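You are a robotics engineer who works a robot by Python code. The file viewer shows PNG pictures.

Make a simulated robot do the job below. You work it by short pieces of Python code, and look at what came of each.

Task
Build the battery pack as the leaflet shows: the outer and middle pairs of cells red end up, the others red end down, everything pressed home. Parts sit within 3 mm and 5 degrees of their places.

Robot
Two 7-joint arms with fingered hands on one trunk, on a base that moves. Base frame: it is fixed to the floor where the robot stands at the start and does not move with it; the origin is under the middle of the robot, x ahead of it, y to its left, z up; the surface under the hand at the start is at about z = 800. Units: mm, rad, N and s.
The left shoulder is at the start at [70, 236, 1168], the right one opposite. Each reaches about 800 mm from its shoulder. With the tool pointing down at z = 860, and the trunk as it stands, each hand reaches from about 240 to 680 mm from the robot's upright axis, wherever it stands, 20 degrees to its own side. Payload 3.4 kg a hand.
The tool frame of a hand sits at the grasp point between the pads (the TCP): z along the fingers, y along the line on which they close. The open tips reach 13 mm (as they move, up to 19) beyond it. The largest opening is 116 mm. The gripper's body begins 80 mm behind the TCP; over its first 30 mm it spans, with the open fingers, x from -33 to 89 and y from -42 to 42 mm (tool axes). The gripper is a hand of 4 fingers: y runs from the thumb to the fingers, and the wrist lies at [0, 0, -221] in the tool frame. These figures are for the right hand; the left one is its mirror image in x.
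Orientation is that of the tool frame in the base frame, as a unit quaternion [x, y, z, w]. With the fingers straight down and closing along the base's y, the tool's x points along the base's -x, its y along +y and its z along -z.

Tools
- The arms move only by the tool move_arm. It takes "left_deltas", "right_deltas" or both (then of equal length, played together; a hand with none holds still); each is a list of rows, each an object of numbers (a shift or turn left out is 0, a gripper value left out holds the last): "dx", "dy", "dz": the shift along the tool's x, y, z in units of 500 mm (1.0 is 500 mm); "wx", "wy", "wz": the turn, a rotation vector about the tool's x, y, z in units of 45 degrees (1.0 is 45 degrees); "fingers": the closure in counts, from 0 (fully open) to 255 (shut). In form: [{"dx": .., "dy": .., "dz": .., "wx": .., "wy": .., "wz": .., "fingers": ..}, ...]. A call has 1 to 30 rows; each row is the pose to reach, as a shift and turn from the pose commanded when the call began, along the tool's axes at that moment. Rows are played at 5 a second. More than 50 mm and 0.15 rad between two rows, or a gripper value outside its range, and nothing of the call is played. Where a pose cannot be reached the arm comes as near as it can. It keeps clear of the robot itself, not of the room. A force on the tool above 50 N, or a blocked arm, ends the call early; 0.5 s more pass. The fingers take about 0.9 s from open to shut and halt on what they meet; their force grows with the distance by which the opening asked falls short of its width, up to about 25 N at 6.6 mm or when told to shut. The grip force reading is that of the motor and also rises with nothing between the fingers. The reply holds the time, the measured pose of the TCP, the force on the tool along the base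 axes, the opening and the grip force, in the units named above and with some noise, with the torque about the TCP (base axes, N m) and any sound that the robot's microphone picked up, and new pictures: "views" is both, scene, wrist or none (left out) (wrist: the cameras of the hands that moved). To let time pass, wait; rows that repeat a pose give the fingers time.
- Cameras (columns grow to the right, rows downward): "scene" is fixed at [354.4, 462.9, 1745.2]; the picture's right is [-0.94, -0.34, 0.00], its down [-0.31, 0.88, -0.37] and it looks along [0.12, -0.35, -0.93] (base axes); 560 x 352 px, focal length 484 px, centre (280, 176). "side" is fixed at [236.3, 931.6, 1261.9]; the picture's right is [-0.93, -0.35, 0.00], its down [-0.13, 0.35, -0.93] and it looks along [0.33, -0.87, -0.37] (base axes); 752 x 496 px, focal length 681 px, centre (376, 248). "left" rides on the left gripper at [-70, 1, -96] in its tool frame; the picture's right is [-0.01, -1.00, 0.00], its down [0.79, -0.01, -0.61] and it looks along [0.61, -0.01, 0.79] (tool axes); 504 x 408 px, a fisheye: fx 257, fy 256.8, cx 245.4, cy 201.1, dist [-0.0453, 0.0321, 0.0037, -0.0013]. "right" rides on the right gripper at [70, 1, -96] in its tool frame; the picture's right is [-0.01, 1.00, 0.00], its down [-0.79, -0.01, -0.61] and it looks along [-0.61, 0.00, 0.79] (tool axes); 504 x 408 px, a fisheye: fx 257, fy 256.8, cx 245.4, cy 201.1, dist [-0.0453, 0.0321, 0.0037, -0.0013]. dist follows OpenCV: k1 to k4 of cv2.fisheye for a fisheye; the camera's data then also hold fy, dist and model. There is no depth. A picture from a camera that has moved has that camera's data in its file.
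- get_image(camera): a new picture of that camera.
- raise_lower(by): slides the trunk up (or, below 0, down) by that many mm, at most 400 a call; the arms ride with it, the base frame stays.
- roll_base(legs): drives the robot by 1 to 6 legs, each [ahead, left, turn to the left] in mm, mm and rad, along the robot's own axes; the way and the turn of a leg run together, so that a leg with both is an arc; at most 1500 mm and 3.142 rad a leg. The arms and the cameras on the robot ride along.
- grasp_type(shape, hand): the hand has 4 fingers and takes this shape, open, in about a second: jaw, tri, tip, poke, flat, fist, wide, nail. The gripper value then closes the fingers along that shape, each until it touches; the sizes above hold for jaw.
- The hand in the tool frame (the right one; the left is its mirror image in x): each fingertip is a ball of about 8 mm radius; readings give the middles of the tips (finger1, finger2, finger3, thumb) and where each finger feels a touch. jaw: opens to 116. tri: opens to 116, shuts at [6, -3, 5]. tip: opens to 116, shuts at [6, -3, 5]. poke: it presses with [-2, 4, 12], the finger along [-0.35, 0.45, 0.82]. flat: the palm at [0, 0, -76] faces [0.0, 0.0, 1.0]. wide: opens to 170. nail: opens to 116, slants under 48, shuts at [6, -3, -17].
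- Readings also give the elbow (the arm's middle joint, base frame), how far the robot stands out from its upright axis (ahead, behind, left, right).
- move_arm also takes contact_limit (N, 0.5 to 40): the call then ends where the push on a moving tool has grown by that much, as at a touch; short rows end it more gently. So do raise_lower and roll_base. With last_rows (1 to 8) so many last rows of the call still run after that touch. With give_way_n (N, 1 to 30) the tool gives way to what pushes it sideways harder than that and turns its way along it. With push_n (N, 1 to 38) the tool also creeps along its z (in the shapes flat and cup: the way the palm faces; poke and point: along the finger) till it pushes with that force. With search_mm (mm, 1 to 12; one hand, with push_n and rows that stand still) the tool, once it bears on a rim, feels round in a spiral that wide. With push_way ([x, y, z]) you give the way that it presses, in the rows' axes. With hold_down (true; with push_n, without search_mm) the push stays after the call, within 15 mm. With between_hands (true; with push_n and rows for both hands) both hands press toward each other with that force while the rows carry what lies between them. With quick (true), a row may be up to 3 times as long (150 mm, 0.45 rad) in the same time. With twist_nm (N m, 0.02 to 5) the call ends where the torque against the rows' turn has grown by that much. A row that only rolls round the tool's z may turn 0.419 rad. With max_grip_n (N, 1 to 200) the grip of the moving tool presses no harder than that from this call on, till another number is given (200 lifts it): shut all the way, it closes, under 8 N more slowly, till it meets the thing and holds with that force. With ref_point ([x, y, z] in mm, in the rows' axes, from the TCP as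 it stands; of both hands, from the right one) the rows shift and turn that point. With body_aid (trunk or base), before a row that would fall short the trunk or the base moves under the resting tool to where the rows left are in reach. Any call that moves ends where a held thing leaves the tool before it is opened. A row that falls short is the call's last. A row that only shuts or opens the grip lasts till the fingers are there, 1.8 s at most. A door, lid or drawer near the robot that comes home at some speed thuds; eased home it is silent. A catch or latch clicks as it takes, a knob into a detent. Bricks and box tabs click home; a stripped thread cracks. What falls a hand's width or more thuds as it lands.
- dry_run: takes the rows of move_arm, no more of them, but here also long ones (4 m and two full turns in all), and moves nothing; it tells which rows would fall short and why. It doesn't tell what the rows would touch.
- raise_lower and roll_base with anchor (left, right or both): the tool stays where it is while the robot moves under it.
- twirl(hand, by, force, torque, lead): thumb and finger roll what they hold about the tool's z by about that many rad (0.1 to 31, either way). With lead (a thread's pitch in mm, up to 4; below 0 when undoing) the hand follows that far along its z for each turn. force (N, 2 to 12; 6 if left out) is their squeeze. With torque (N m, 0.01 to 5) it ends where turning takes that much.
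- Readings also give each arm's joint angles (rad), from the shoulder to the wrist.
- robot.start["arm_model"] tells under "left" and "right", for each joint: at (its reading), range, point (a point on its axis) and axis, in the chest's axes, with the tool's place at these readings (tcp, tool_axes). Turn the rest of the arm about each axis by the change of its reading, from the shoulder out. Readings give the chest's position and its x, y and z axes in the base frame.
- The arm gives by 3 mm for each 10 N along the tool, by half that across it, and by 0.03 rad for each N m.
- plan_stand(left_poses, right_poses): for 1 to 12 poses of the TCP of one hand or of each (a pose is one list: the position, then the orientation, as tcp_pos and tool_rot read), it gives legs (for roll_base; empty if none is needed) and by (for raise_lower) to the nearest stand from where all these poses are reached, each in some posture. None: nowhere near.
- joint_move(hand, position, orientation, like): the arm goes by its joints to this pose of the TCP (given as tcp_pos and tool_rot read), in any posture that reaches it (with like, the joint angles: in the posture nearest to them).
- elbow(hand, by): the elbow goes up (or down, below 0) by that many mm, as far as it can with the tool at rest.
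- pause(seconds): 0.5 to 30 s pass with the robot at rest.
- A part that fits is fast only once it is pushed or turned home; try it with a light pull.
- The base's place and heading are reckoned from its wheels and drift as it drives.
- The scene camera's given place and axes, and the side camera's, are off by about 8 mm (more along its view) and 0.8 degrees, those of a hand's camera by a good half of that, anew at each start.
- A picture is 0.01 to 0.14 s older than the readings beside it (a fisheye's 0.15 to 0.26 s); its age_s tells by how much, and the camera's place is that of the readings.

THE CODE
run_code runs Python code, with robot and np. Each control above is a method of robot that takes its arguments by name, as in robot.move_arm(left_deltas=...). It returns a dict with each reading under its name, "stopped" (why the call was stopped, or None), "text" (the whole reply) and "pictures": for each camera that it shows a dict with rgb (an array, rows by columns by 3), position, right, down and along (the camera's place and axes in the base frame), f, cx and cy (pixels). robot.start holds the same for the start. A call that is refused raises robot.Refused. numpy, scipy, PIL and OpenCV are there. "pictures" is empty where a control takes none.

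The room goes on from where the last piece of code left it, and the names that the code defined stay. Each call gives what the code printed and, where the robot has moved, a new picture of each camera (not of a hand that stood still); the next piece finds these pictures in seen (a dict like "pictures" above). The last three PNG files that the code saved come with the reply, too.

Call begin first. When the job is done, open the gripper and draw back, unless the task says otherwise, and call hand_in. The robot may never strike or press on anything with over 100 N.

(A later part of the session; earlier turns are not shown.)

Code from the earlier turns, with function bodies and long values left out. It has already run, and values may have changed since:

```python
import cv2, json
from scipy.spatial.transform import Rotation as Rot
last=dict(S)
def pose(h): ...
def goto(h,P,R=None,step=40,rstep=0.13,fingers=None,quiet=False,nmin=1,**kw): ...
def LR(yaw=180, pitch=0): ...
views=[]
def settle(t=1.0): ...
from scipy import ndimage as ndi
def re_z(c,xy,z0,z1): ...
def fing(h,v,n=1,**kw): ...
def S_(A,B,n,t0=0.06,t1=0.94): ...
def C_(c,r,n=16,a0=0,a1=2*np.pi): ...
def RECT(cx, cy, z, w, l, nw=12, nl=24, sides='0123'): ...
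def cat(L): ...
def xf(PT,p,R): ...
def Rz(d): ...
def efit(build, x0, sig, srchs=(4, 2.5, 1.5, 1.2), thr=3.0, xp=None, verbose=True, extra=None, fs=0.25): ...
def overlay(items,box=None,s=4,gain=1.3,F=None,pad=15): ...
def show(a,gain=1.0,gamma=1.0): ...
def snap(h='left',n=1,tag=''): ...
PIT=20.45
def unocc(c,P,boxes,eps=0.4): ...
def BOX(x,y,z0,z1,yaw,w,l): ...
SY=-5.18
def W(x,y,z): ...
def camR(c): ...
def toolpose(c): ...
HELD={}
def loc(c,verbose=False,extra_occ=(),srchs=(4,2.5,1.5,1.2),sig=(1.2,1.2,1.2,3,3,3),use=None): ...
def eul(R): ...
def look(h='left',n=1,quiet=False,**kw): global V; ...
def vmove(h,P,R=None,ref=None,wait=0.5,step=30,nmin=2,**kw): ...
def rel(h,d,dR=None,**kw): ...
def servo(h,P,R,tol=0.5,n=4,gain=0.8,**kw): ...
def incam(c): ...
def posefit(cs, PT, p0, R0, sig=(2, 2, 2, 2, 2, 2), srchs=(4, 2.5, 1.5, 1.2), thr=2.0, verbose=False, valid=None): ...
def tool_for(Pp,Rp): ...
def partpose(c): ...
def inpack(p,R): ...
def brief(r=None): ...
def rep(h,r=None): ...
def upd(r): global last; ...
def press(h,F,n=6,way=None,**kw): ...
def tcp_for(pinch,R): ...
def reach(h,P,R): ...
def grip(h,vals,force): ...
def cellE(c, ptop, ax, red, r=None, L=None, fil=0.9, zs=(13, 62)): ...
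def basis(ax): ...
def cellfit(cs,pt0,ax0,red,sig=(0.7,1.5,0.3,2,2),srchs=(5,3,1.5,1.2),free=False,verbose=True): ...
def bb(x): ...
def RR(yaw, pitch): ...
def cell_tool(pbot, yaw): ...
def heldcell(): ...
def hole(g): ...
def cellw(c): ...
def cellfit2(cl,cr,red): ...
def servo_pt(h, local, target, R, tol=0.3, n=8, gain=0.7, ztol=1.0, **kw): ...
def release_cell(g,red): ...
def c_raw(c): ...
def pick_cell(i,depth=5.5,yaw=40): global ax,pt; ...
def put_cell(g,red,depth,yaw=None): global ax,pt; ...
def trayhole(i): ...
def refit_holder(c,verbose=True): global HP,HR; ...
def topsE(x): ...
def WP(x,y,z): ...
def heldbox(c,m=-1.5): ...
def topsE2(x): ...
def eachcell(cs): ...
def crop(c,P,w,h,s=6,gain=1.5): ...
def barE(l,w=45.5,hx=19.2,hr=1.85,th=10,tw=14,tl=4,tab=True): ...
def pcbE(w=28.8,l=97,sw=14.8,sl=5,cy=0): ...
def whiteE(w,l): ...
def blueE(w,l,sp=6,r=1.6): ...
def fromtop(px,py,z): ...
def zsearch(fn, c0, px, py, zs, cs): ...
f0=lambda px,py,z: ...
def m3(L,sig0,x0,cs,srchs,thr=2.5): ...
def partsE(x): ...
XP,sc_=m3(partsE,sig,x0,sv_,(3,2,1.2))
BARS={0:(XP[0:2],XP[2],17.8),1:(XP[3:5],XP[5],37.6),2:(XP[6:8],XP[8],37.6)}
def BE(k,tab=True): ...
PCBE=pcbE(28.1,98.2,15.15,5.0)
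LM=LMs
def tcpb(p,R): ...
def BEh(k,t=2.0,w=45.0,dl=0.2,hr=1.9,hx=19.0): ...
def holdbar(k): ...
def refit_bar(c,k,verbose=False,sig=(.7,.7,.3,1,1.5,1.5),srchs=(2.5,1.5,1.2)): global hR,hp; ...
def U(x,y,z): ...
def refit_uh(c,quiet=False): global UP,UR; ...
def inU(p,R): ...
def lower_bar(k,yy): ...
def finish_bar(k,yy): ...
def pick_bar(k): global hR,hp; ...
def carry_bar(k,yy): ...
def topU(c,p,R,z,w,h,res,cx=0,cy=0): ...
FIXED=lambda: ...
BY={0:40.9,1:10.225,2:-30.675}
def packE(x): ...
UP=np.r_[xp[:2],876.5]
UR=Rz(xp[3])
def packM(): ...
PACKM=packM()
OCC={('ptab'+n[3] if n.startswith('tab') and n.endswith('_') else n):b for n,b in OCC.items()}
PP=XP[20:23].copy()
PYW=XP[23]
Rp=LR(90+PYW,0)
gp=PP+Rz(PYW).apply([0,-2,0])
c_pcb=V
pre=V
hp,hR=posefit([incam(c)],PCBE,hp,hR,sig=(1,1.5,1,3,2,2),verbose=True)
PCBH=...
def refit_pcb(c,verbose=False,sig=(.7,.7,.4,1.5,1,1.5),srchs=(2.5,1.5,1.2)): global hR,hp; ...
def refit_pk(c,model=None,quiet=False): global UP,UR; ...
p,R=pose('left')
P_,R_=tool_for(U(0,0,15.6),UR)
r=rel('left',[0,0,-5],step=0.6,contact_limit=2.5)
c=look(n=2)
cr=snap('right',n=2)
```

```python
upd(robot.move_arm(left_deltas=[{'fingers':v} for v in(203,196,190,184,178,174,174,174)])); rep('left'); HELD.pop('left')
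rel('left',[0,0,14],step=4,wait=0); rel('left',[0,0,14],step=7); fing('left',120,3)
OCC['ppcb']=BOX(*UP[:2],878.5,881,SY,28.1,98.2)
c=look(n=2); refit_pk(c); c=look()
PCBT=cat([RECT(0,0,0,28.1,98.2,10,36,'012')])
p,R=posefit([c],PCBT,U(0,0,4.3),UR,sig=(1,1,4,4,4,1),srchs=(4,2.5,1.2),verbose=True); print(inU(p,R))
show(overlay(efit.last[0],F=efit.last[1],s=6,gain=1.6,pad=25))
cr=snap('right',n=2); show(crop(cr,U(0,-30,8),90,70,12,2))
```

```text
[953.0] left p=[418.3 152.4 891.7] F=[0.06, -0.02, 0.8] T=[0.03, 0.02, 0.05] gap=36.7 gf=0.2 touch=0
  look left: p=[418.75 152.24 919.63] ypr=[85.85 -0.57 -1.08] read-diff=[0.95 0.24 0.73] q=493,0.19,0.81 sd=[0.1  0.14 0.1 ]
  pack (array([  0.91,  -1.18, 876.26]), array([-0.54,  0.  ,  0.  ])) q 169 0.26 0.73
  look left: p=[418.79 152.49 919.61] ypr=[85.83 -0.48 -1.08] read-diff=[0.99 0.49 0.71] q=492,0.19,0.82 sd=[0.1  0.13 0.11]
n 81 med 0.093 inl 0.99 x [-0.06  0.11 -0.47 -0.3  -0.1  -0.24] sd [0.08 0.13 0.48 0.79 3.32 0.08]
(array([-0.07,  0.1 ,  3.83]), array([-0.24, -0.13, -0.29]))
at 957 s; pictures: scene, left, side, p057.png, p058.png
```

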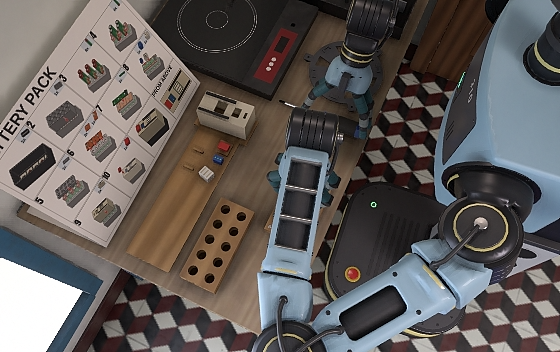

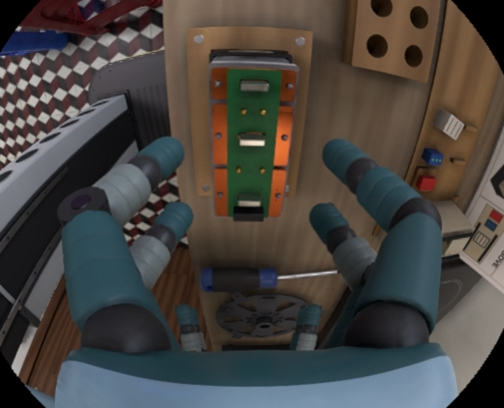

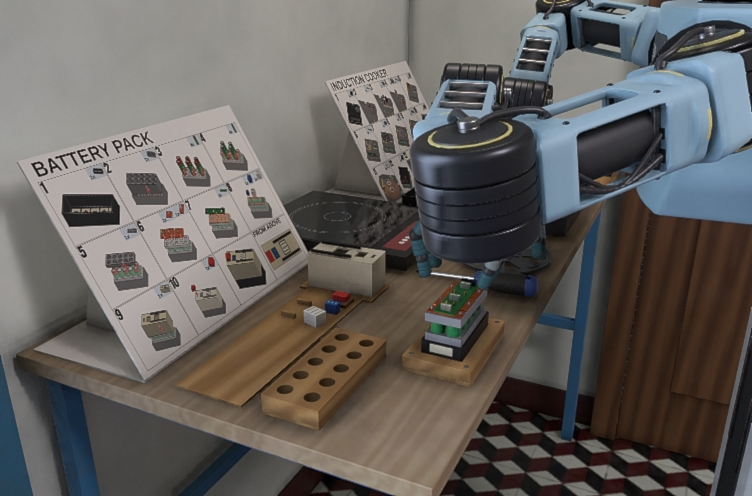

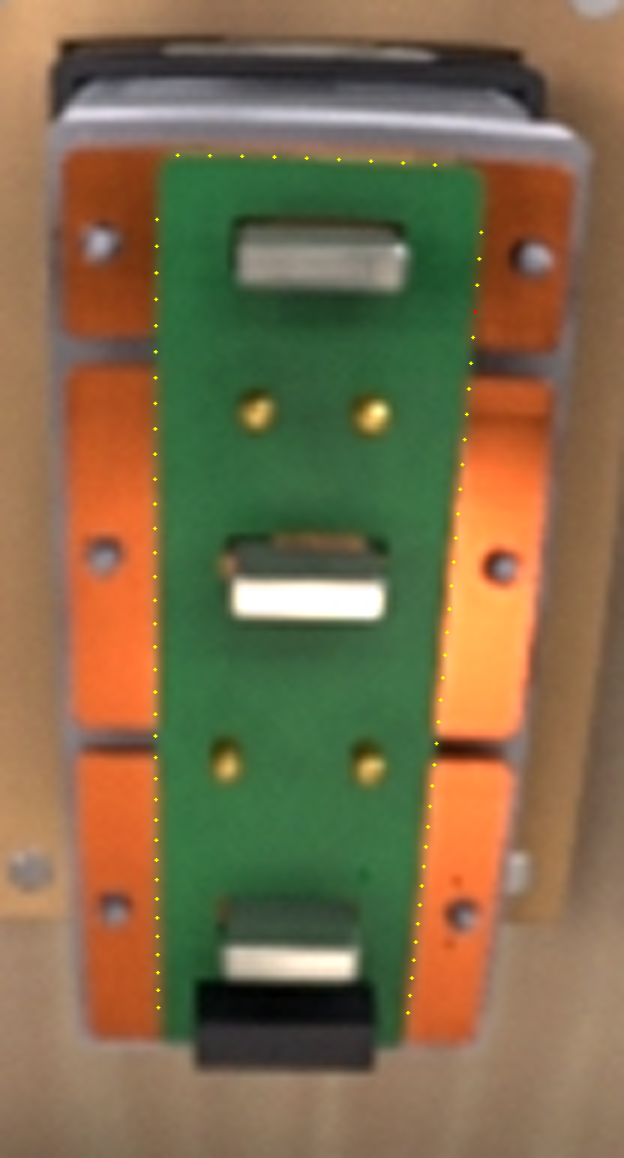

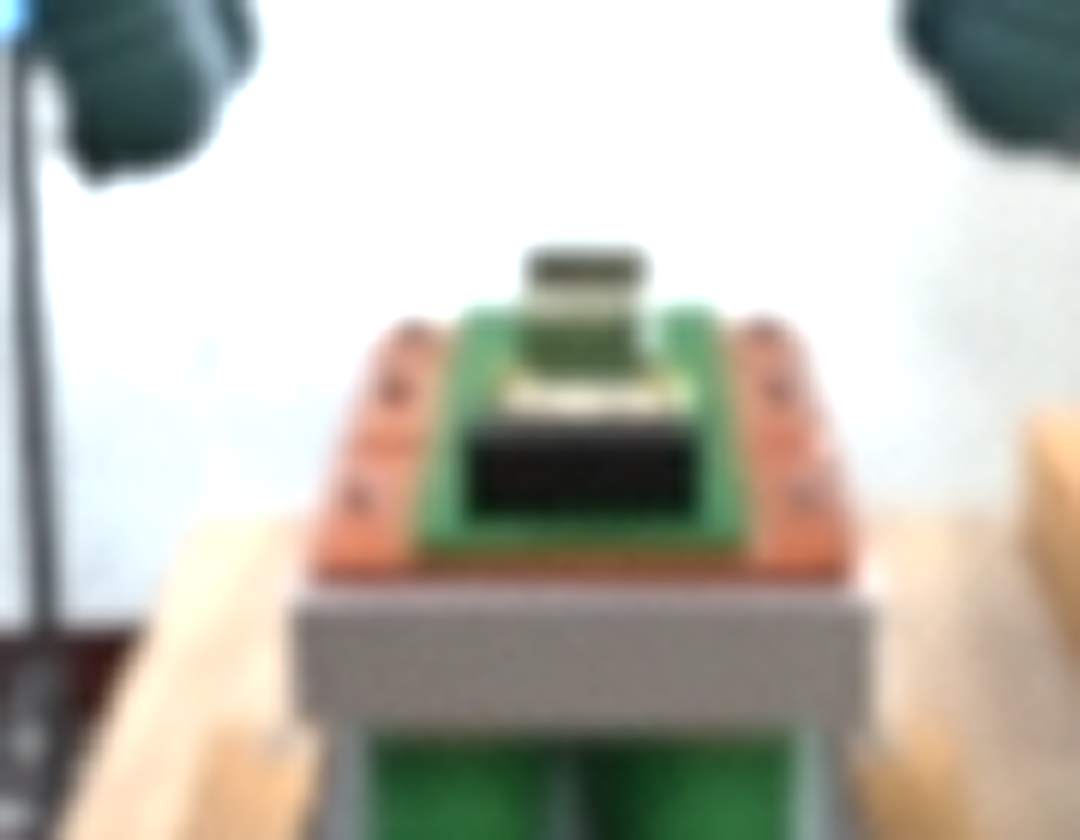

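```python
fing('left',242,4)
Rq=LR(90+SY-0.6,22); PQ=np.array([-19,-0.3,4.0])
vmove('left',U(0,-2.5,30)-Rq.apply(PQ),Rq,step=15); look()
servo_pt('left',PQ,U(0,-2.5,24),Rq,tol=0.8,n=3)
r=rel('left',[0,0,-14],step=1.5,contact_limit=3); c=look(quiet=True); print(inU(c['p']+c['Rt'].apply(PQ),UR)[0])
press('left',12,8,way=[0,0,-1]); c=look(quiet=True); print(inU(c['p']+c['Rt'].apply(PQ),UR)[0])
show(crop(c,U(0,0,4),150,170,6,1.6))
```

```text
look left: p=[415.6  134.82 917.52] ypr=[83.9  22.02 -0.22] read-diff=[ 0.2   0.92 -0.58] q=279,0.17,0.76 sd=[0.08 0.18 0.11]
  servo 2 err [-0.18  0.74  0.64] [0.03 0.2  0.23] q 261 0.14 0.86
[967.0] left p=[415.8 134.8 903.3] F=[0.3, 0.1, 0.7] T=[-0.02, 0.04, -0.02] gap=5.9 gf=0.0 touch=4
   >> stopped in row 10 (left hand): the force on the tool changed by as much as was asked; the commanded pose now lies on the row's line, as far along as the tool got
[-0.56 -3.27 14.95]
[969.4] left p=[416.1 135.  903.3] F=[0.65, 0.0, 10.64] T=[0.21, -0.05, 0.01] gap=5.3 gf=0.1 touch=4
[-0.3  -3.3  14.51]
at 969 s; pictures: scene, left, side, p059.png
```

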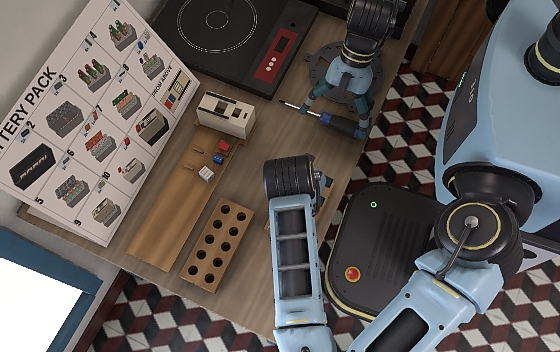

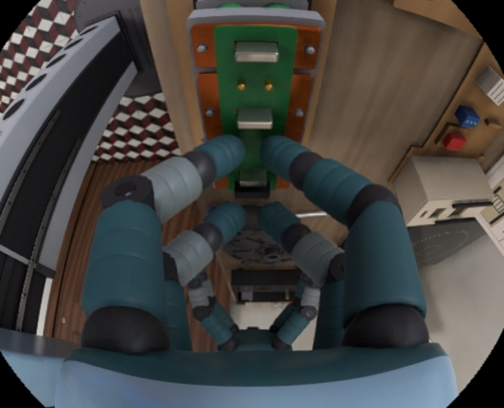

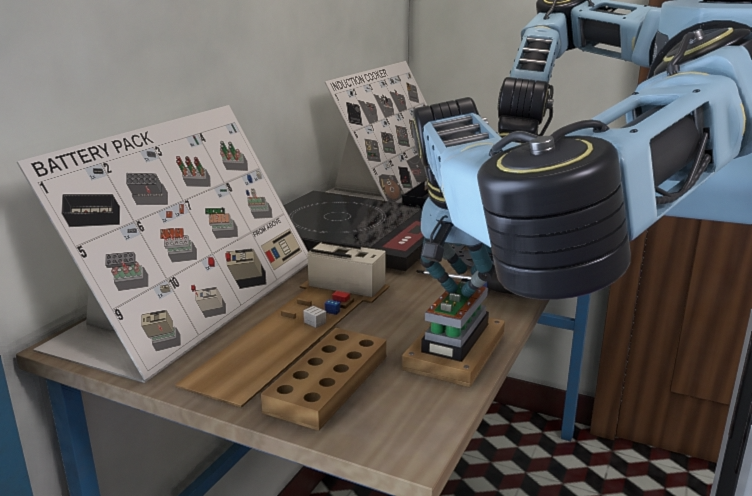

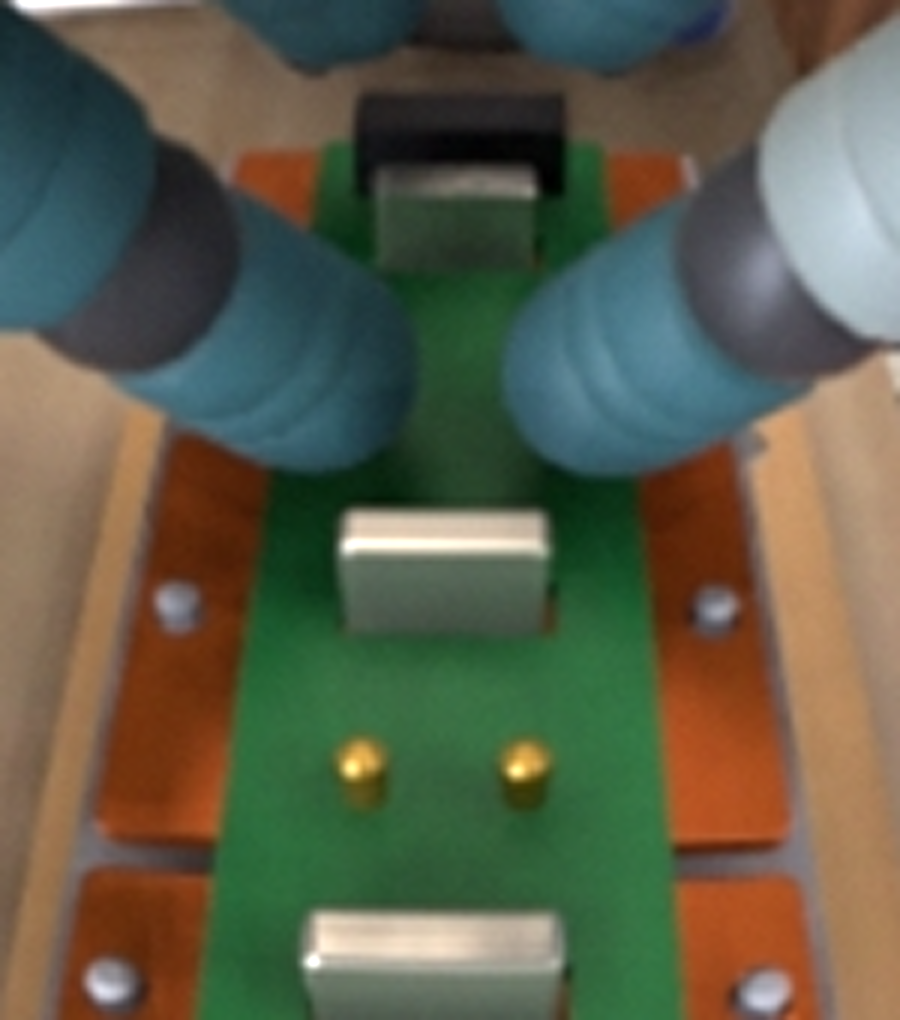

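```python
press('left',28,10,way=[0,0,-1]); c=look(quiet=True); print(inU(c['p']+c['Rt'].apply(PQ),UR)[0])
rel('left',[0,0,14],step=4,wait=0); rel('left',[0,0,16],step=8); fing('left',60,3)
pk=[]
for P_,yaw,pit in [([418,150,922],85,0),([412,155,925],-5,8)]:
    goto('left',P_,LR(yaw,pit),quiet=True); settle(.7); c=look(n=2); refit_pk(c); pk.append(look(quiet=True))
def pcbfull(x):
    L=[RECT(0,0,0,28.1,98.2,10,36,'012')]
    return xf(cat(L),UP+UR.apply(x[:3]),UR*Rz(x[3]))
xq=efit(lambda x:[(c,*pcbfull(x)) for c in pk],[0,0,3.9,0],[1,1,1,1],(2.5,1.2))
ims=[]
for cc,p,R in[(c_pcb,PP,Rz(PYW)),(sc_[4],PP,Rz(PYW)),(sc_[3],PP,Rz(PYW)),(pk[1],UP+UR.apply(xq[:3]),UR*Rz(xq[3]))]:
    row=[]
    for px,py in[(5,25),(-5,25),(7,-12),(-7,-12)]:
        a=np.clip(topU(cc,p,R,0,12,12,0.04,px,py)*1.8,0,255).astype(np.uint8).copy()
        cv2.circle(a,(150,150),33,(255,255,0),1)
        q=re_z(cc,(p+R.apply([px,py,0]))[:2],p[2]+4,p[2]); d=R.inv().apply(q-p)-[px,py,0]
        cv2.circle(a,(int(150-d[1]/0.04),int(150-d[0]/0.04)),33,(0,255,255),1); row.append(a)
    ims.append(np.hstack(row))
show(np.vstack(ims))
```

```text
[971.6] left p=[415.9 133.7 900.4] F=[-0.33, -0.37, 24.53] T=[0.4, -0.12, 0.0] gap=8.6 gf=9.8 touch=4
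[-0.74 -3.73 12.15]
[973.6] left p=[415.5 136.1 904.1] F=[-0.4, 0.0, 0.6] T=[-0.03, -0.02, 0.03] gap=5.2 gf=0.1 touch=0
   >> stopped in row 2 (left hand): the held thing left the tool; the commanded pose is now the measured one
  look left: p=[418.77 148.81 922.71] ypr=[84.85  0.13  0.03] read-diff=[ 1.57 -0.29 -0.89] q=493,0.20,0.77 sd=[0.11 0.14 0.1 ]
  pack (array([  0.53,  -1.34, 876.29]), array([-0.31,  0.  , -0.  ])) q 174 0.23 0.74
  look left: p=[412.01 153.57 924.14] ypr=[-5.1   8.2   0.13] read-diff=[-0.39 -0.03 -0.56] q=302,0.16,0.74 sd=[0.17 0.16 0.13]
  pack (array([  0.61,  -1.48, 876.71]), array([-0.25,  0.01, -0.02])) q 187 0.19 0.71
n 149 med 0.143 inl 0.86 x [-0.43 -0.27  4.03 -0.21] sd [0.03 0.09 0.09 0.07]
at 981 s; pictures: scene, left, side, p060.png
```

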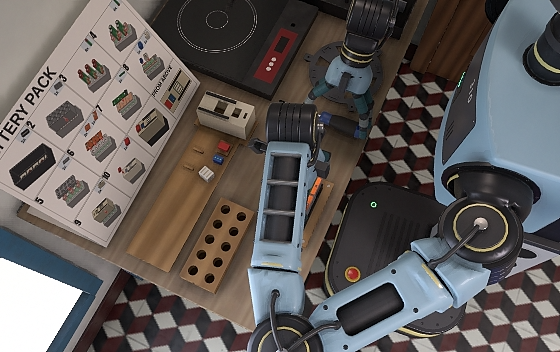

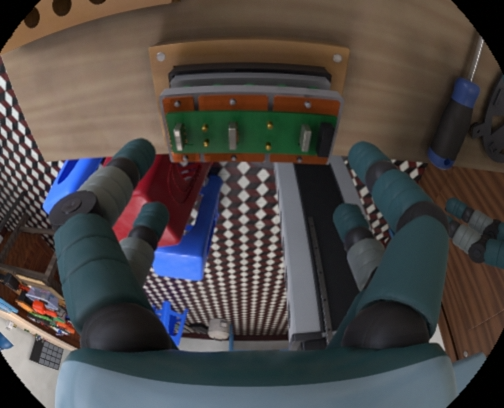

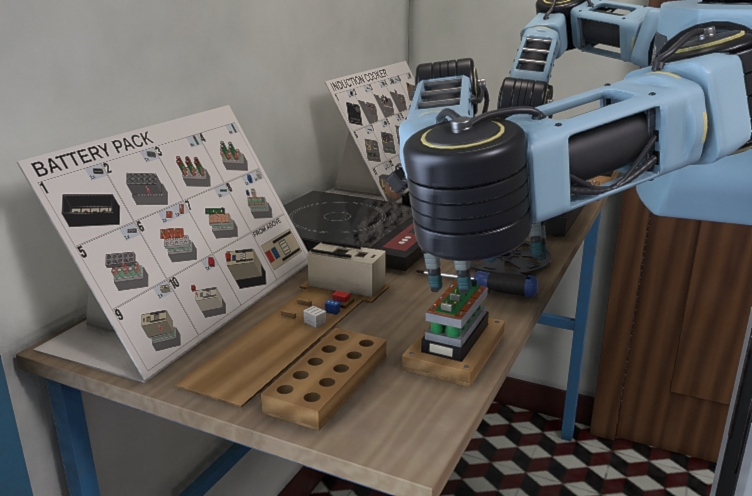

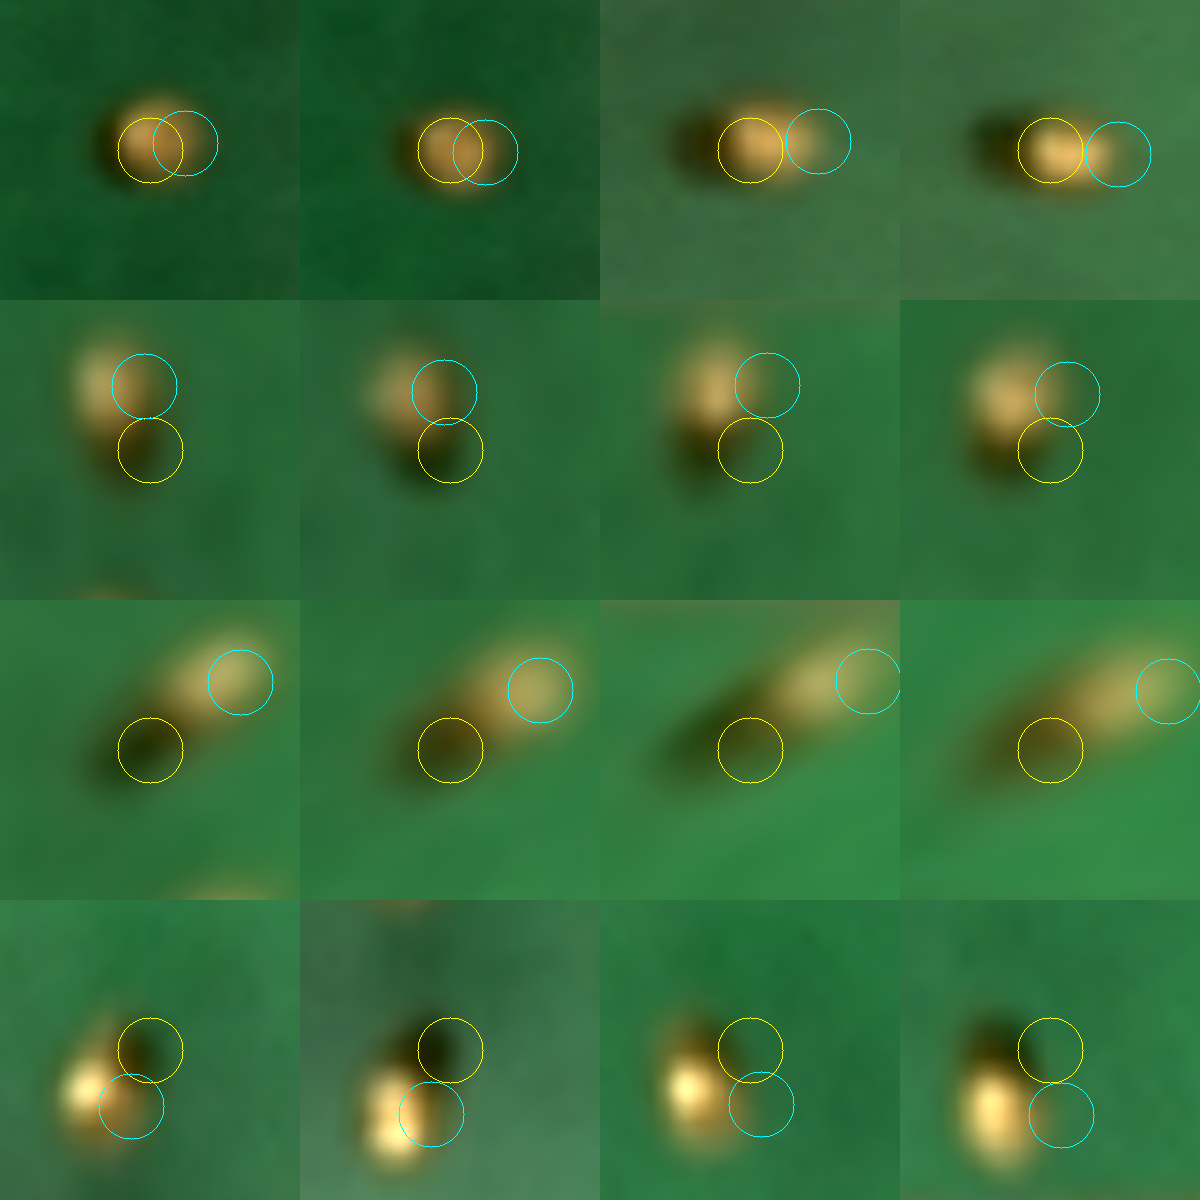

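```python
BP=UP+UR.apply(xq[:3]);BR=UR*Rz(xq[3])
def packM2(off=xq):
    L=[RECT(0,0,0,47.85,104.7,10,22)]
    for k,y in BY.items(): L+=[RECT(0,y,2.1,44.8,BARS[k][2],14,10 if k else 5),RECT(0,y,11.8,13.5,3.5,6,2)]
    L.append(xf(RECT(0,0,0,28.1,98.2,10,36,'012'),off[:3],Rz(off[3])))
    return cat(L)
PACKM=packM2(); LM['pk']=xf(PACKM,UP,UR)
PARTS={'blue':dict(p=XP[34:37].copy(),yaw=XP[37],w=19.4,l=12.3,h=16.0),'white':dict(p=XP[28:31].copy(),yaw=XP[31],w=25.6,l=19.9,h=19.0),'red':dict(p=XP[42:45].copy(),yaw=XP[45],w=22.2,l=14.9,h=8)}
LM['red']=xf(whiteE(22.2,14.9),XP[42:45],Rz(XP[45]))
PK=np.array([-19,-0.4,3.2])
def approach(nm,gap_cmd,pitch=30):
    d=PARTS[nm]; R=LR(90+d['yaw'],pitch)
    p,R0=pose('left'); goto('left',[p[0],p[1],max(p[2],935)],R0,quiet=True)
    t=d['p']+[0,0,60]-R.apply(PK)
    print(reach('left',d['p']-R.apply(PK),R))
    goto('left',[t[0]-50,t[1]+10,935],R,fingers=gap_cmd,quiet=True); goto('left',t,R,quiet=True,step=25); settle(.5); look()
    vmove('left',d['p']+[0,0,22]-R.apply(PK),R,step=8,contact_limit=3); look(quiet=True)
    servo_pt('left',PK,d['p']+[0,0,18],R,tol=0.8,n=3,contact_limit=3); look(n=2)
    return R
Rk=approach('blue',192)
def boxE(w,l,h,nm=None):
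    L=[RECT(0,0,0,w,l,10,7),S_([-w/2,l/2,-h],[w/2,l/2,-h],10)]+[S_([s*w/2,l/2,0],[s*w/2,l/2,-h],8,.1,.9) for s in(-1,1)]
    if nm=='blue': L+=[C_((k*6,0,0),1.4,8) for k in(-1,0,1)]
    return cat(L)
c=V; d=PARTS['blue']
x=efit(lambda x:[(c,*xf(boxE(x[4],x[5],x[6],'blue'),x[:3],Rz(x[3])))],[*d['p'],d['yaw'],d['w'],d['l'],d['h']],[.5,.5,.3,1,1,1,1],(2.5,1.2),1.5)
show(overlay(efit.last[0],F=efit.last[1],s=9,gain=1.8,pad=30)[::-1,::-1])
```

```text
ok
  look left: p=[614.54  96.98 892.29] ypr=[85.78 30.14 -0.27] read-diff=[-0.66  0.28 -0.01] q=167,0.18,0.77 sd=[0.18 0.27 0.22]
  servo 3 err [ 0.12 -0.3   0.65] [ 0.23 -0.12  0.22] q 154 0.19 0.74
  look left: p=[614.63  97.94 849.58] ypr=[85.52 30.23  0.12] read-diff=[0.53 0.24 0.18] q=152,0.19,0.74 sd=[0.1  0.19 0.13]
n 84 med 0.169 inl 0.75 x [616.43 112.6  819.77  -4.51  19.63  13.05  15.07] sd [0.05 0.29 0.24 0.43 0.11 0.17 0.17]
at 993 s; pictures: scene, left, side, p061.png
```

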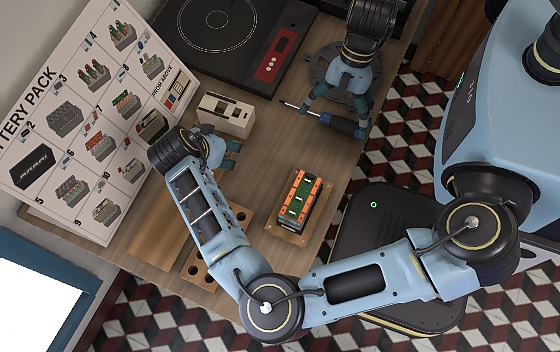

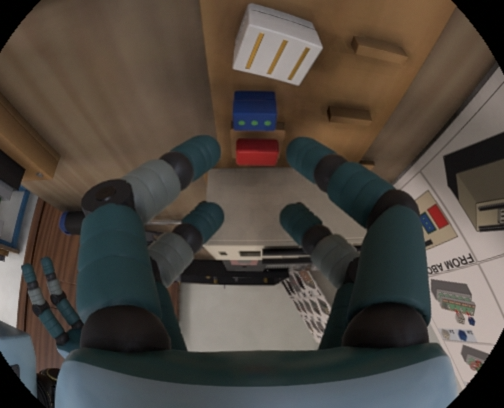

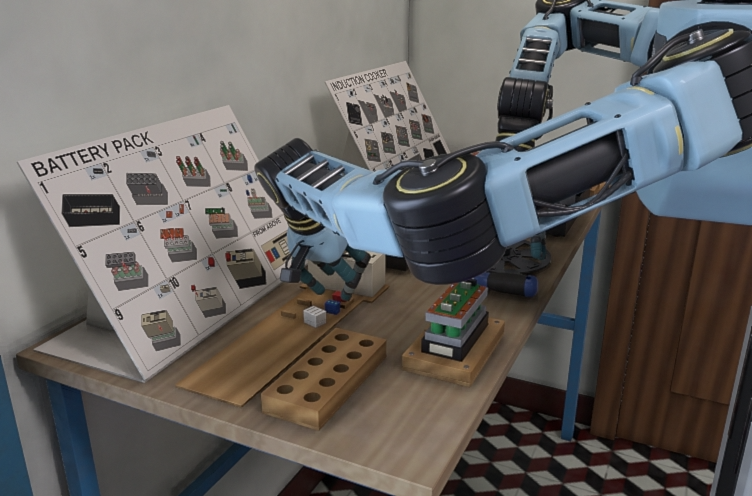

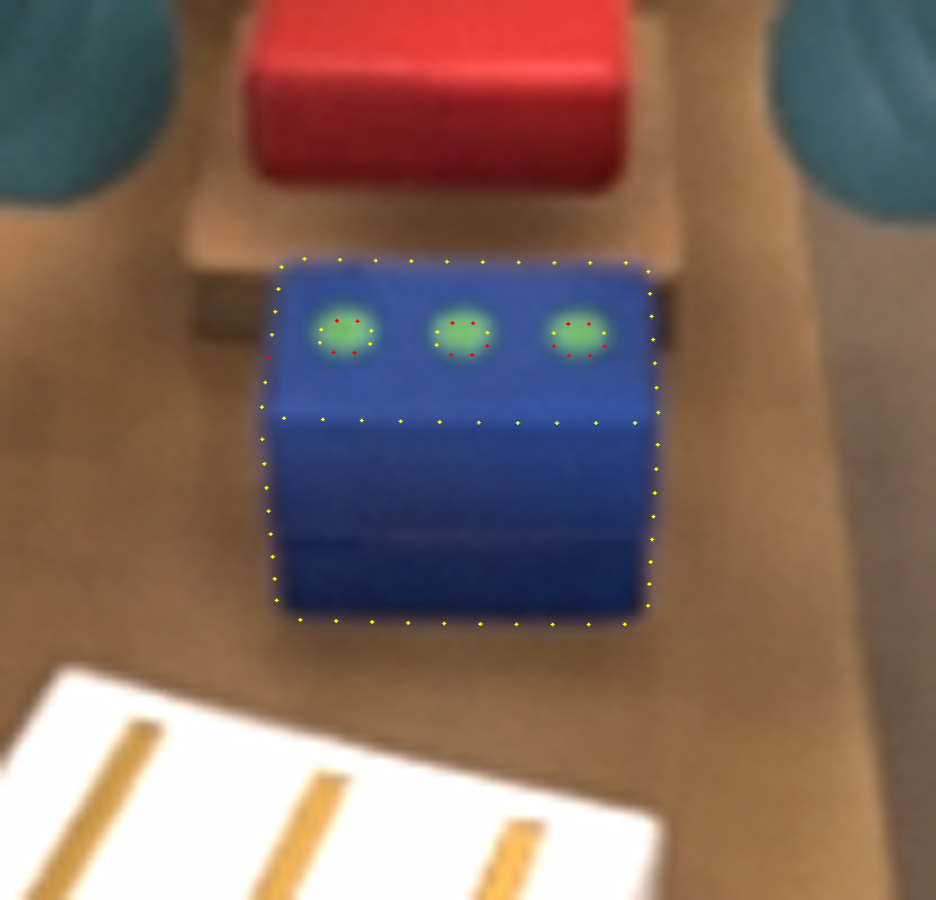

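```python
def setpart(nm,x):
    d=PARTS[nm]; d['p']=x[:3].copy(); d['yaw']=x[3]; d['w'],d['l'],d['h']=x[4:7]
setpart('blue',x)
def PE(nm):
    d=PARTS[nm]; w,l,h=d['w'],d['l'],d['h']
    L=[RECT(0,0,0,w,l,14,7),S_([-w/2,l/2,-h],[w/2,l/2,-h],14)]+[S_([s*w/2,l/2,0],[s*w/2,l/2,-h],10,.1,.9) for s in(-1,1)]
    if nm=='blue': L+=[C_((k*6,0,0),1.6,8) for k in(-1,0,1)]
    if nm=='white': L+=[RECT(k*8,0,0,d.get('sw',1.5),d.get('sl',16),1,6,'02') for k in(-1,0,1)]
    return cat(L)
def refit_part(c,nm,sig=(.6,.6,.6,1.5,2,2),srchs=(2.5,1.5,1.2),verbose=True,pivot=True):
    global hp,hR
    d=PARTS[nm]
    hp,hR=posefit([incam(c)],PE(nm),hp,hR,sig=sig,srchs=srchs,thr=1.5,verbose=verbose)
    HELD['left']=(hp+hR.apply([0,0,-d['h']/2]),hR,np.array([d['w'],d['l'],d['h']])/2)
def take(nm,R,depth,closes,force=14):
    global hp,hR,pre
    d=PARTS[nm]; t=d['p']+[0,0,-depth]
    r=vmove('left',t+[0,0,1.5]-R.apply(PK),R,step=3,contact_limit=3); look(quiet=True)
    servo_pt('left',PK,t,R,tol=0.6,n=5,ztol=0.6,contact_limit=3); rep('left')
    pre=V; LM.pop(nm)
    grip('left',closes,force); print(last['left_fingertips'])
    c=look()
    hp=c['Rt'].inv().apply(d['p']-c['p']); hR=c['Rt'].inv()*Rz(d['yaw']); print('  nominal',hp)
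    refit_part(c,nm,sig=(.4,1.5,.4,2,2,3),srchs=(4,2.5,1.2))
    rel('left',[0,0,14],step=3.5,contact_limit=6); c=look(n=2); refit_part(c,nm,sig=(.4,1,.4,2,3,3),srchs=(4,2.5,1.2))
    print('  held',hp,partpose(c)[0],partpose(c)[1].as_euler('ZYX',degrees=True))
    show(overlay(efit.last[0],F=efit.last[1],s=9,gain=1.8,pad=25)[::-1,::-1])
take('blue',Rk,4.2,[200,207,214,222,230,230,230])
```

```text
servo 2 err [ 0.11  0.41 -0.28] [ 0.27 -0.05 -0.24] q 153 0.23 0.71
[997.8] left p=[614.2  97.4 828.2] F=[0.21, 0.55, 1.5] T=[0.03, -0.04, 0.03] gap=28.9 gf=0.1 touch=4
[999.5] left p=[614.1  98.1 826.8] F=[0.03, 0.0, 0.26] T=[0.01, -0.02, -0.02] gap=18.2 gf=13.9 touch=4
[[-18.6, 14.5, 4.5], [18.6, 4.3, -0.1], [18.9, -6.2, 0.9], [-19.6, -15.6, 3.5]]
  look left: p=[614.76  97.41 827.49] ypr=[85.88 30.25  0.19] read-diff=[ 0.66 -0.69  0.69] q=106,0.18,0.72 sd=[0.08 0.13 0.12]
  nominal [-17.07  -0.57  -1.02]
n 50 med 0.151 inl 0.72 x [-0.08 -0.34  0.4  -0.   -0.39  0.  ] sd [0.14 0.12 0.28 1.65 0.48 0.99]
  look left: p=[615.83  97.96 842.96] ypr=[85.84 30.25  0.16] read-diff=[-0.27 -0.94 -0.54] q=93,0.17,0.71 sd=[0.11 0.19 0.14]
n 51 med 0.142 inl 0.84 x [ 0.3   0.05 -0.01 -0.22 -2.67 -0.06] sd [0.13 0.12 0.27 1.69 0.48 0.94]
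  held [-16.85  -0.85  -0.64] [617.76 112.73 835.03] [-4.59  0.21  3.05]
at 1001 s; pictures: scene, left, side, p062.png
```

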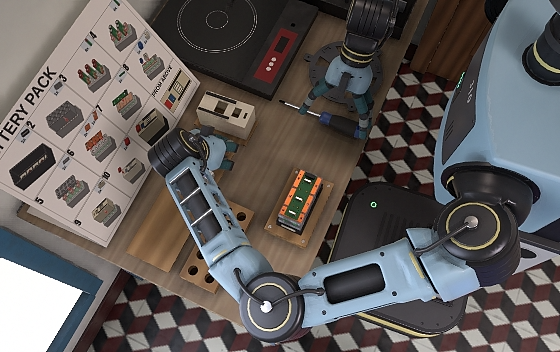

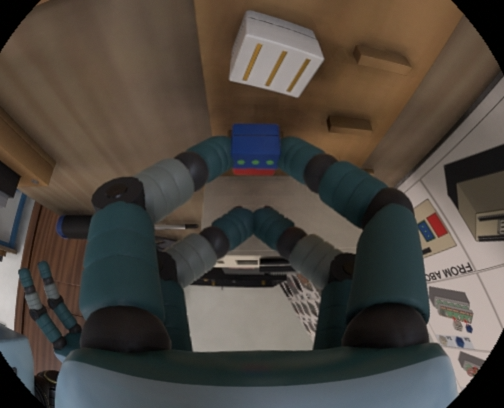

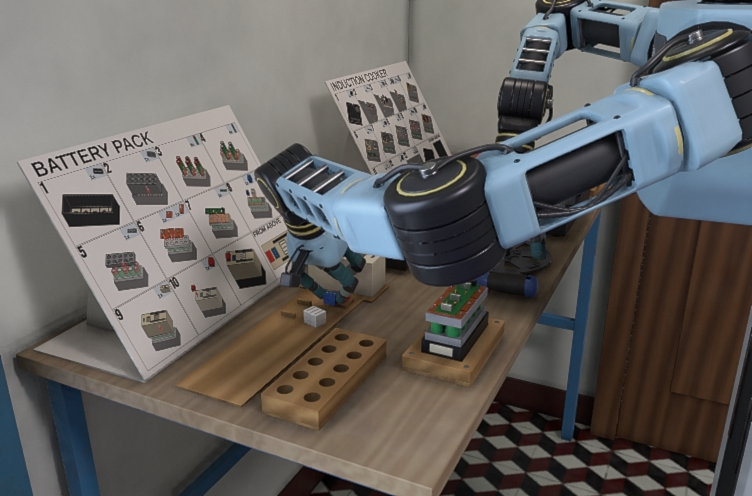

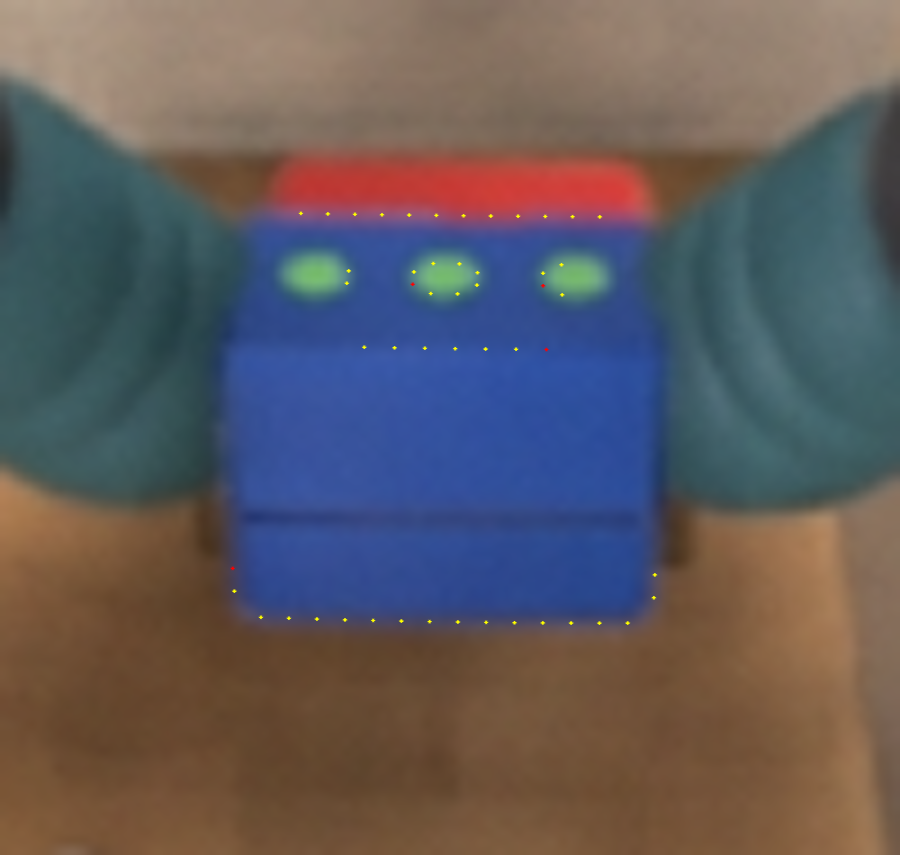

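```python
vs=[v for v in views if v['hand']=='left'][-3:]
ims=[np.clip(cv2.resize(np.asarray(v['rgb'],np.float32)[112:182,222:292],None,fx=7,fy=7,interpolation=cv2.INTER_CUBIC)*1.8,0,255) for v in vs]
for a in ims:
    for y in range(0,490,35): a[y,:20]=255
show(np.hstack(ims))
for v in vs:
    a=np.asarray(v['rgb'],np.float32)[118:178,250:263].mean(1)
    g=np.linalg.norm(ndi.gaussian_filter1d(a,0.7,axis=0,order=1),axis=1)
    pk_=[(round(118+i+0.5*(g[i-1]-g[i+1])/(g[i-1]-2*g[i]+g[i+1]),2),round(float(g[i]),1)) for i in range(1,len(g)-1) if g[i]>g[i-1] and g[i]>g[i+1] and g[i]>1.5]
    print([(float(a),b) for a,b in pk_])
```

```text
[(122.6500015258789, 7.6), (134.0, 9.7), (135.7899932861328, 3.5), (138.24000549316406, 2.5), (140.2899932861328, 2.5), (145.24000549316406, 2.0), (151.6699981689453, 10.8), (159.0399932861328, 15.4), (162.80999755859375, 15.0), (167.9600067138672, 37.2), (176.0, 1.9)]
[(118.6500015258789, 18.7), (123.25, 9.1), (134.02999877929688, 2.9), (136.47999572753906, 2.7), (142.44000244140625, 2.4), (146.7899932861328, 2.5), (152.1300048828125, 8.2), (160.02999877929688, 14.0), (163.69000244140625, 13.1), (168.9199981689453, 23.8)]
[(123.23999786376953, 15.1), (133.57000732421875, 4.2), (136.1699981689453, 5.7), (153.97000122070312, 4.9), (160.00999450683594, 13.5), (163.72000122070312, 12.2), (168.13999938964844, 25.5), (174.6699981689453, 13.3)]
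at 1001 s; pictures: p063.png
```

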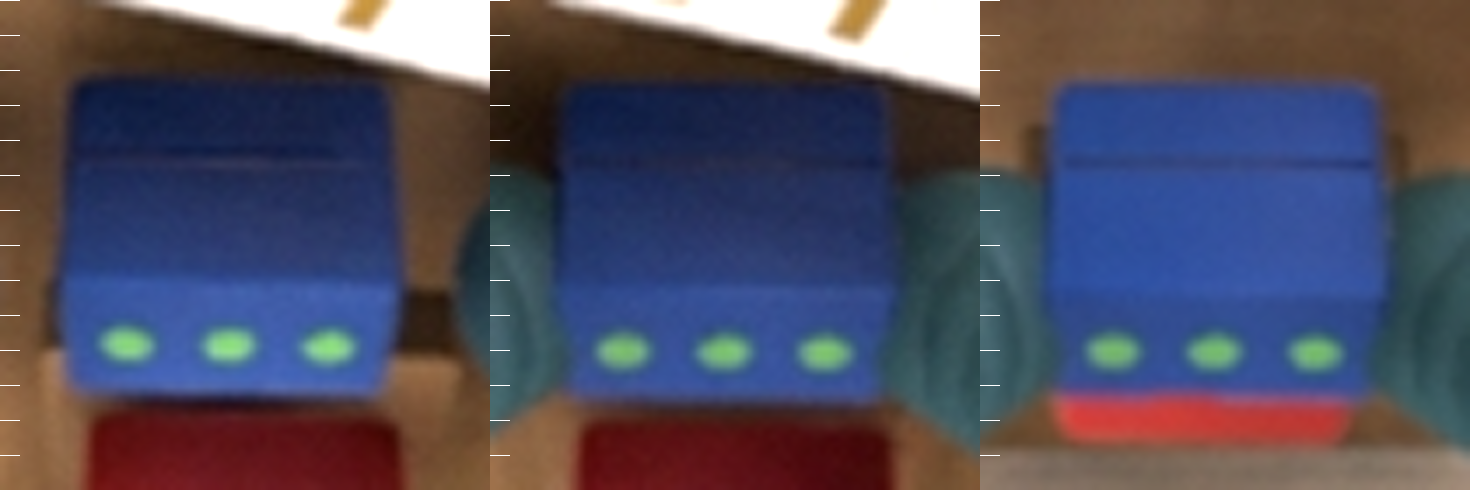

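```python
def PE2(nm):
    d=PARTS[nm]; w,l,h=d['w'],d['l'],d['h']
    L=[S_([-w/2,l/2,-h],[w/2,l/2,-h],14,.12,.88)]+[S_([s*w/2,l/2,-h*0.55],[s*w/2,l/2,-h],5,.1,.8) for s in(-1,1)]
    if nm=='blue': L+=[C_((k*6,0,0),1.6,10) for k in(-1,0,1)]
    if nm=='white': L+=[RECT(k*d['ss'],0,0,d['sw'],d['sl'],1,8,'0123') for k in(-1,0,1)]
    return cat(L)
def grip_pose(cg,nm):
    # the part still stands on its rest: height and tilt are known
    global hp,hR
    d=PARTS[nm]; cc=dict(cg); cc['mask']=None
    p,R=posefit([cc],PE2(nm),d['p'],Rz(d['yaw']),sig=(1.5,1,0.02,0.02,0.02,2),srchs=(3,2,1.2),thr=1.5,verbose=True)
    hp=cg['Rt'].inv().apply(p-cg['p']); hR=cg['Rt'].inv()*R
    HELD['left']=(hp+hR.apply([0,0,-d['h']/2]),hR,np.array([d['w'],d['l'],d['h']])/2)
def track(c,nm,apply=True):
    global hp,hR
    ci=incam(c); ci['mask']=None
    piv=np.array([-19,0,3.5])
    def b(x):
        Q=xf(PE2(nm),hp,hR); R=Rot.from_rotvec(np.radians(x[3:6]))
        return [(ci,R.apply(Q[0]-piv)+piv+x[:3],R.apply(Q[1]))]
    x=efit(b,np.zeros(6),[.1,.7,.1,1,2,1],(2.5,1.5,1.2),1.5)
    if apply:
        R=Rot.from_rotvec(np.radians(x[3:6])); hp=R.apply(hp-piv)+piv+x[:3]; hR=R*hR
cg=loc(vs[1]); grip_pose(cg,'blue'); print(hp); track(V,'blue',False)
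def Bd(x,y,z): return BP+BR.apply([x,y,z])
def inB(p,R): return BR.inv().apply(p-BP),(BR.inv()*R).as_euler('ZYX',degrees=True)
def refit_board(c):
    global BP,BR
    refit_pk(c,PACKM); BP=UP+UR.apply(xq[:3]);BR=UR*Rz(xq[3])
def botpose(c,nm):
    p,R=partpose(c); return p+R.apply([0,0,-PARTS[nm]['h']]),R
def carry_part(nm,yy):
    h=PARTS[nm]['h']
    p,R=pose('left'); goto('left',[p[0],p[1]+12,880],R,step=12,quiet=True); goto('left',[p[0]-40,p[1]+30,945],R,step=20,quiet=True)
    P_,R_=tool_for(Bd(0,yy,h+32),BR); goto('left',P_,R_,step=25,quiet=True); settle(0.5); c=look(); track(c,nm,False); refit_board(c); look(quiet=True)
    P_,R_=tool_for(Bd(0,yy,h+20),BR); vmove('left',P_,R_,step=5,contact_limit=2); c=look(quiet=True)
    P_,R_=tool_for(Bd(0,yy,h+10),BR); vmove('left',P_,R_,step=4,contact_limit=2); c=look(n=2); track(c,nm); refit_board(c); c=look()
    print(inB(*botpose(c,nm)))
    PINS=cat([C_((s*x_,y_,z),1.5,10) for s in(-1,1) for x_,y_ in((5,25.6),(7,-10.225)) for z in(0,4.5)])
    show(overlay(c['fit'][0]+[(c,*xf(PE2(nm),*partpose(c))),(c,*xf(PINS,BP,BR))],s=7,box=(170,40,340,210),gain=1.6)[::-1,::-1])
carry_part('blue',25.6)
```

```text
n 54 med 0.287 inl 0.63 x [ 0.21  0.    0.    0.   -0.   -1.06] sd [0.08 0.1  0.02 0.02 0.02 0.82]
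[-17.09  -0.78  -1.03]
n 54 med 0.170 inl 0.80 x [-0.02 -0.06  0.   -0.38 -3.02 -0.35] sd [0.06 0.09 0.09 0.87 1.03 0.56]
  look left: p=[421.81 162.62 935.31] ypr=[85.9  30.47  0.69] read-diff=[ 0.11 -0.38 -0.29] q=342,0.16,0.84 sd=[0.09 0.17 0.12]
n 49 med 0.183 inl 0.78 x [-0.12 -0.28  0.05 -0.73 -2.03 -1.16] sd [0.05 0.08 0.09 0.86 1.05 0.57]
  pack (array([  0.45,  -1.43, 876.28]), array([-0.27,  0.  ,  0.  ])) q 157 0.16 0.82
  look left: p=[418.52 163.78 912.01] ypr=[85.64 30.26  0.21] read-diff=[ 1.32 -0.72 -0.39] q=314,0.17,0.79 sd=[0.08 0.12 0.1 ]
n 52 med 0.193 inl 0.73 x [ 0.19 -0.37 -0.07 -0.17 -0.96  0.33] sd [0.05 0.09 0.09 0.87 1.02 0.57]
  pack (array([  0.45,  -1.48, 876.31]), array([-0.25, -0.01,  0.01])) q 140 0.19 0.69
  look left: p=[418.52 163.74 912.03] ypr=[85.65 30.26  0.22] read-diff=[ 1.32 -0.76 -0.37] q=307,0.15,0.81 sd=[0.08 0.12 0.1 ]
(array([ 0.11, 25.81,  8.87]), array([-0.54,  0.03,  0.94]))
at 1010 s; pictures: scene, left, side, p064.png
```

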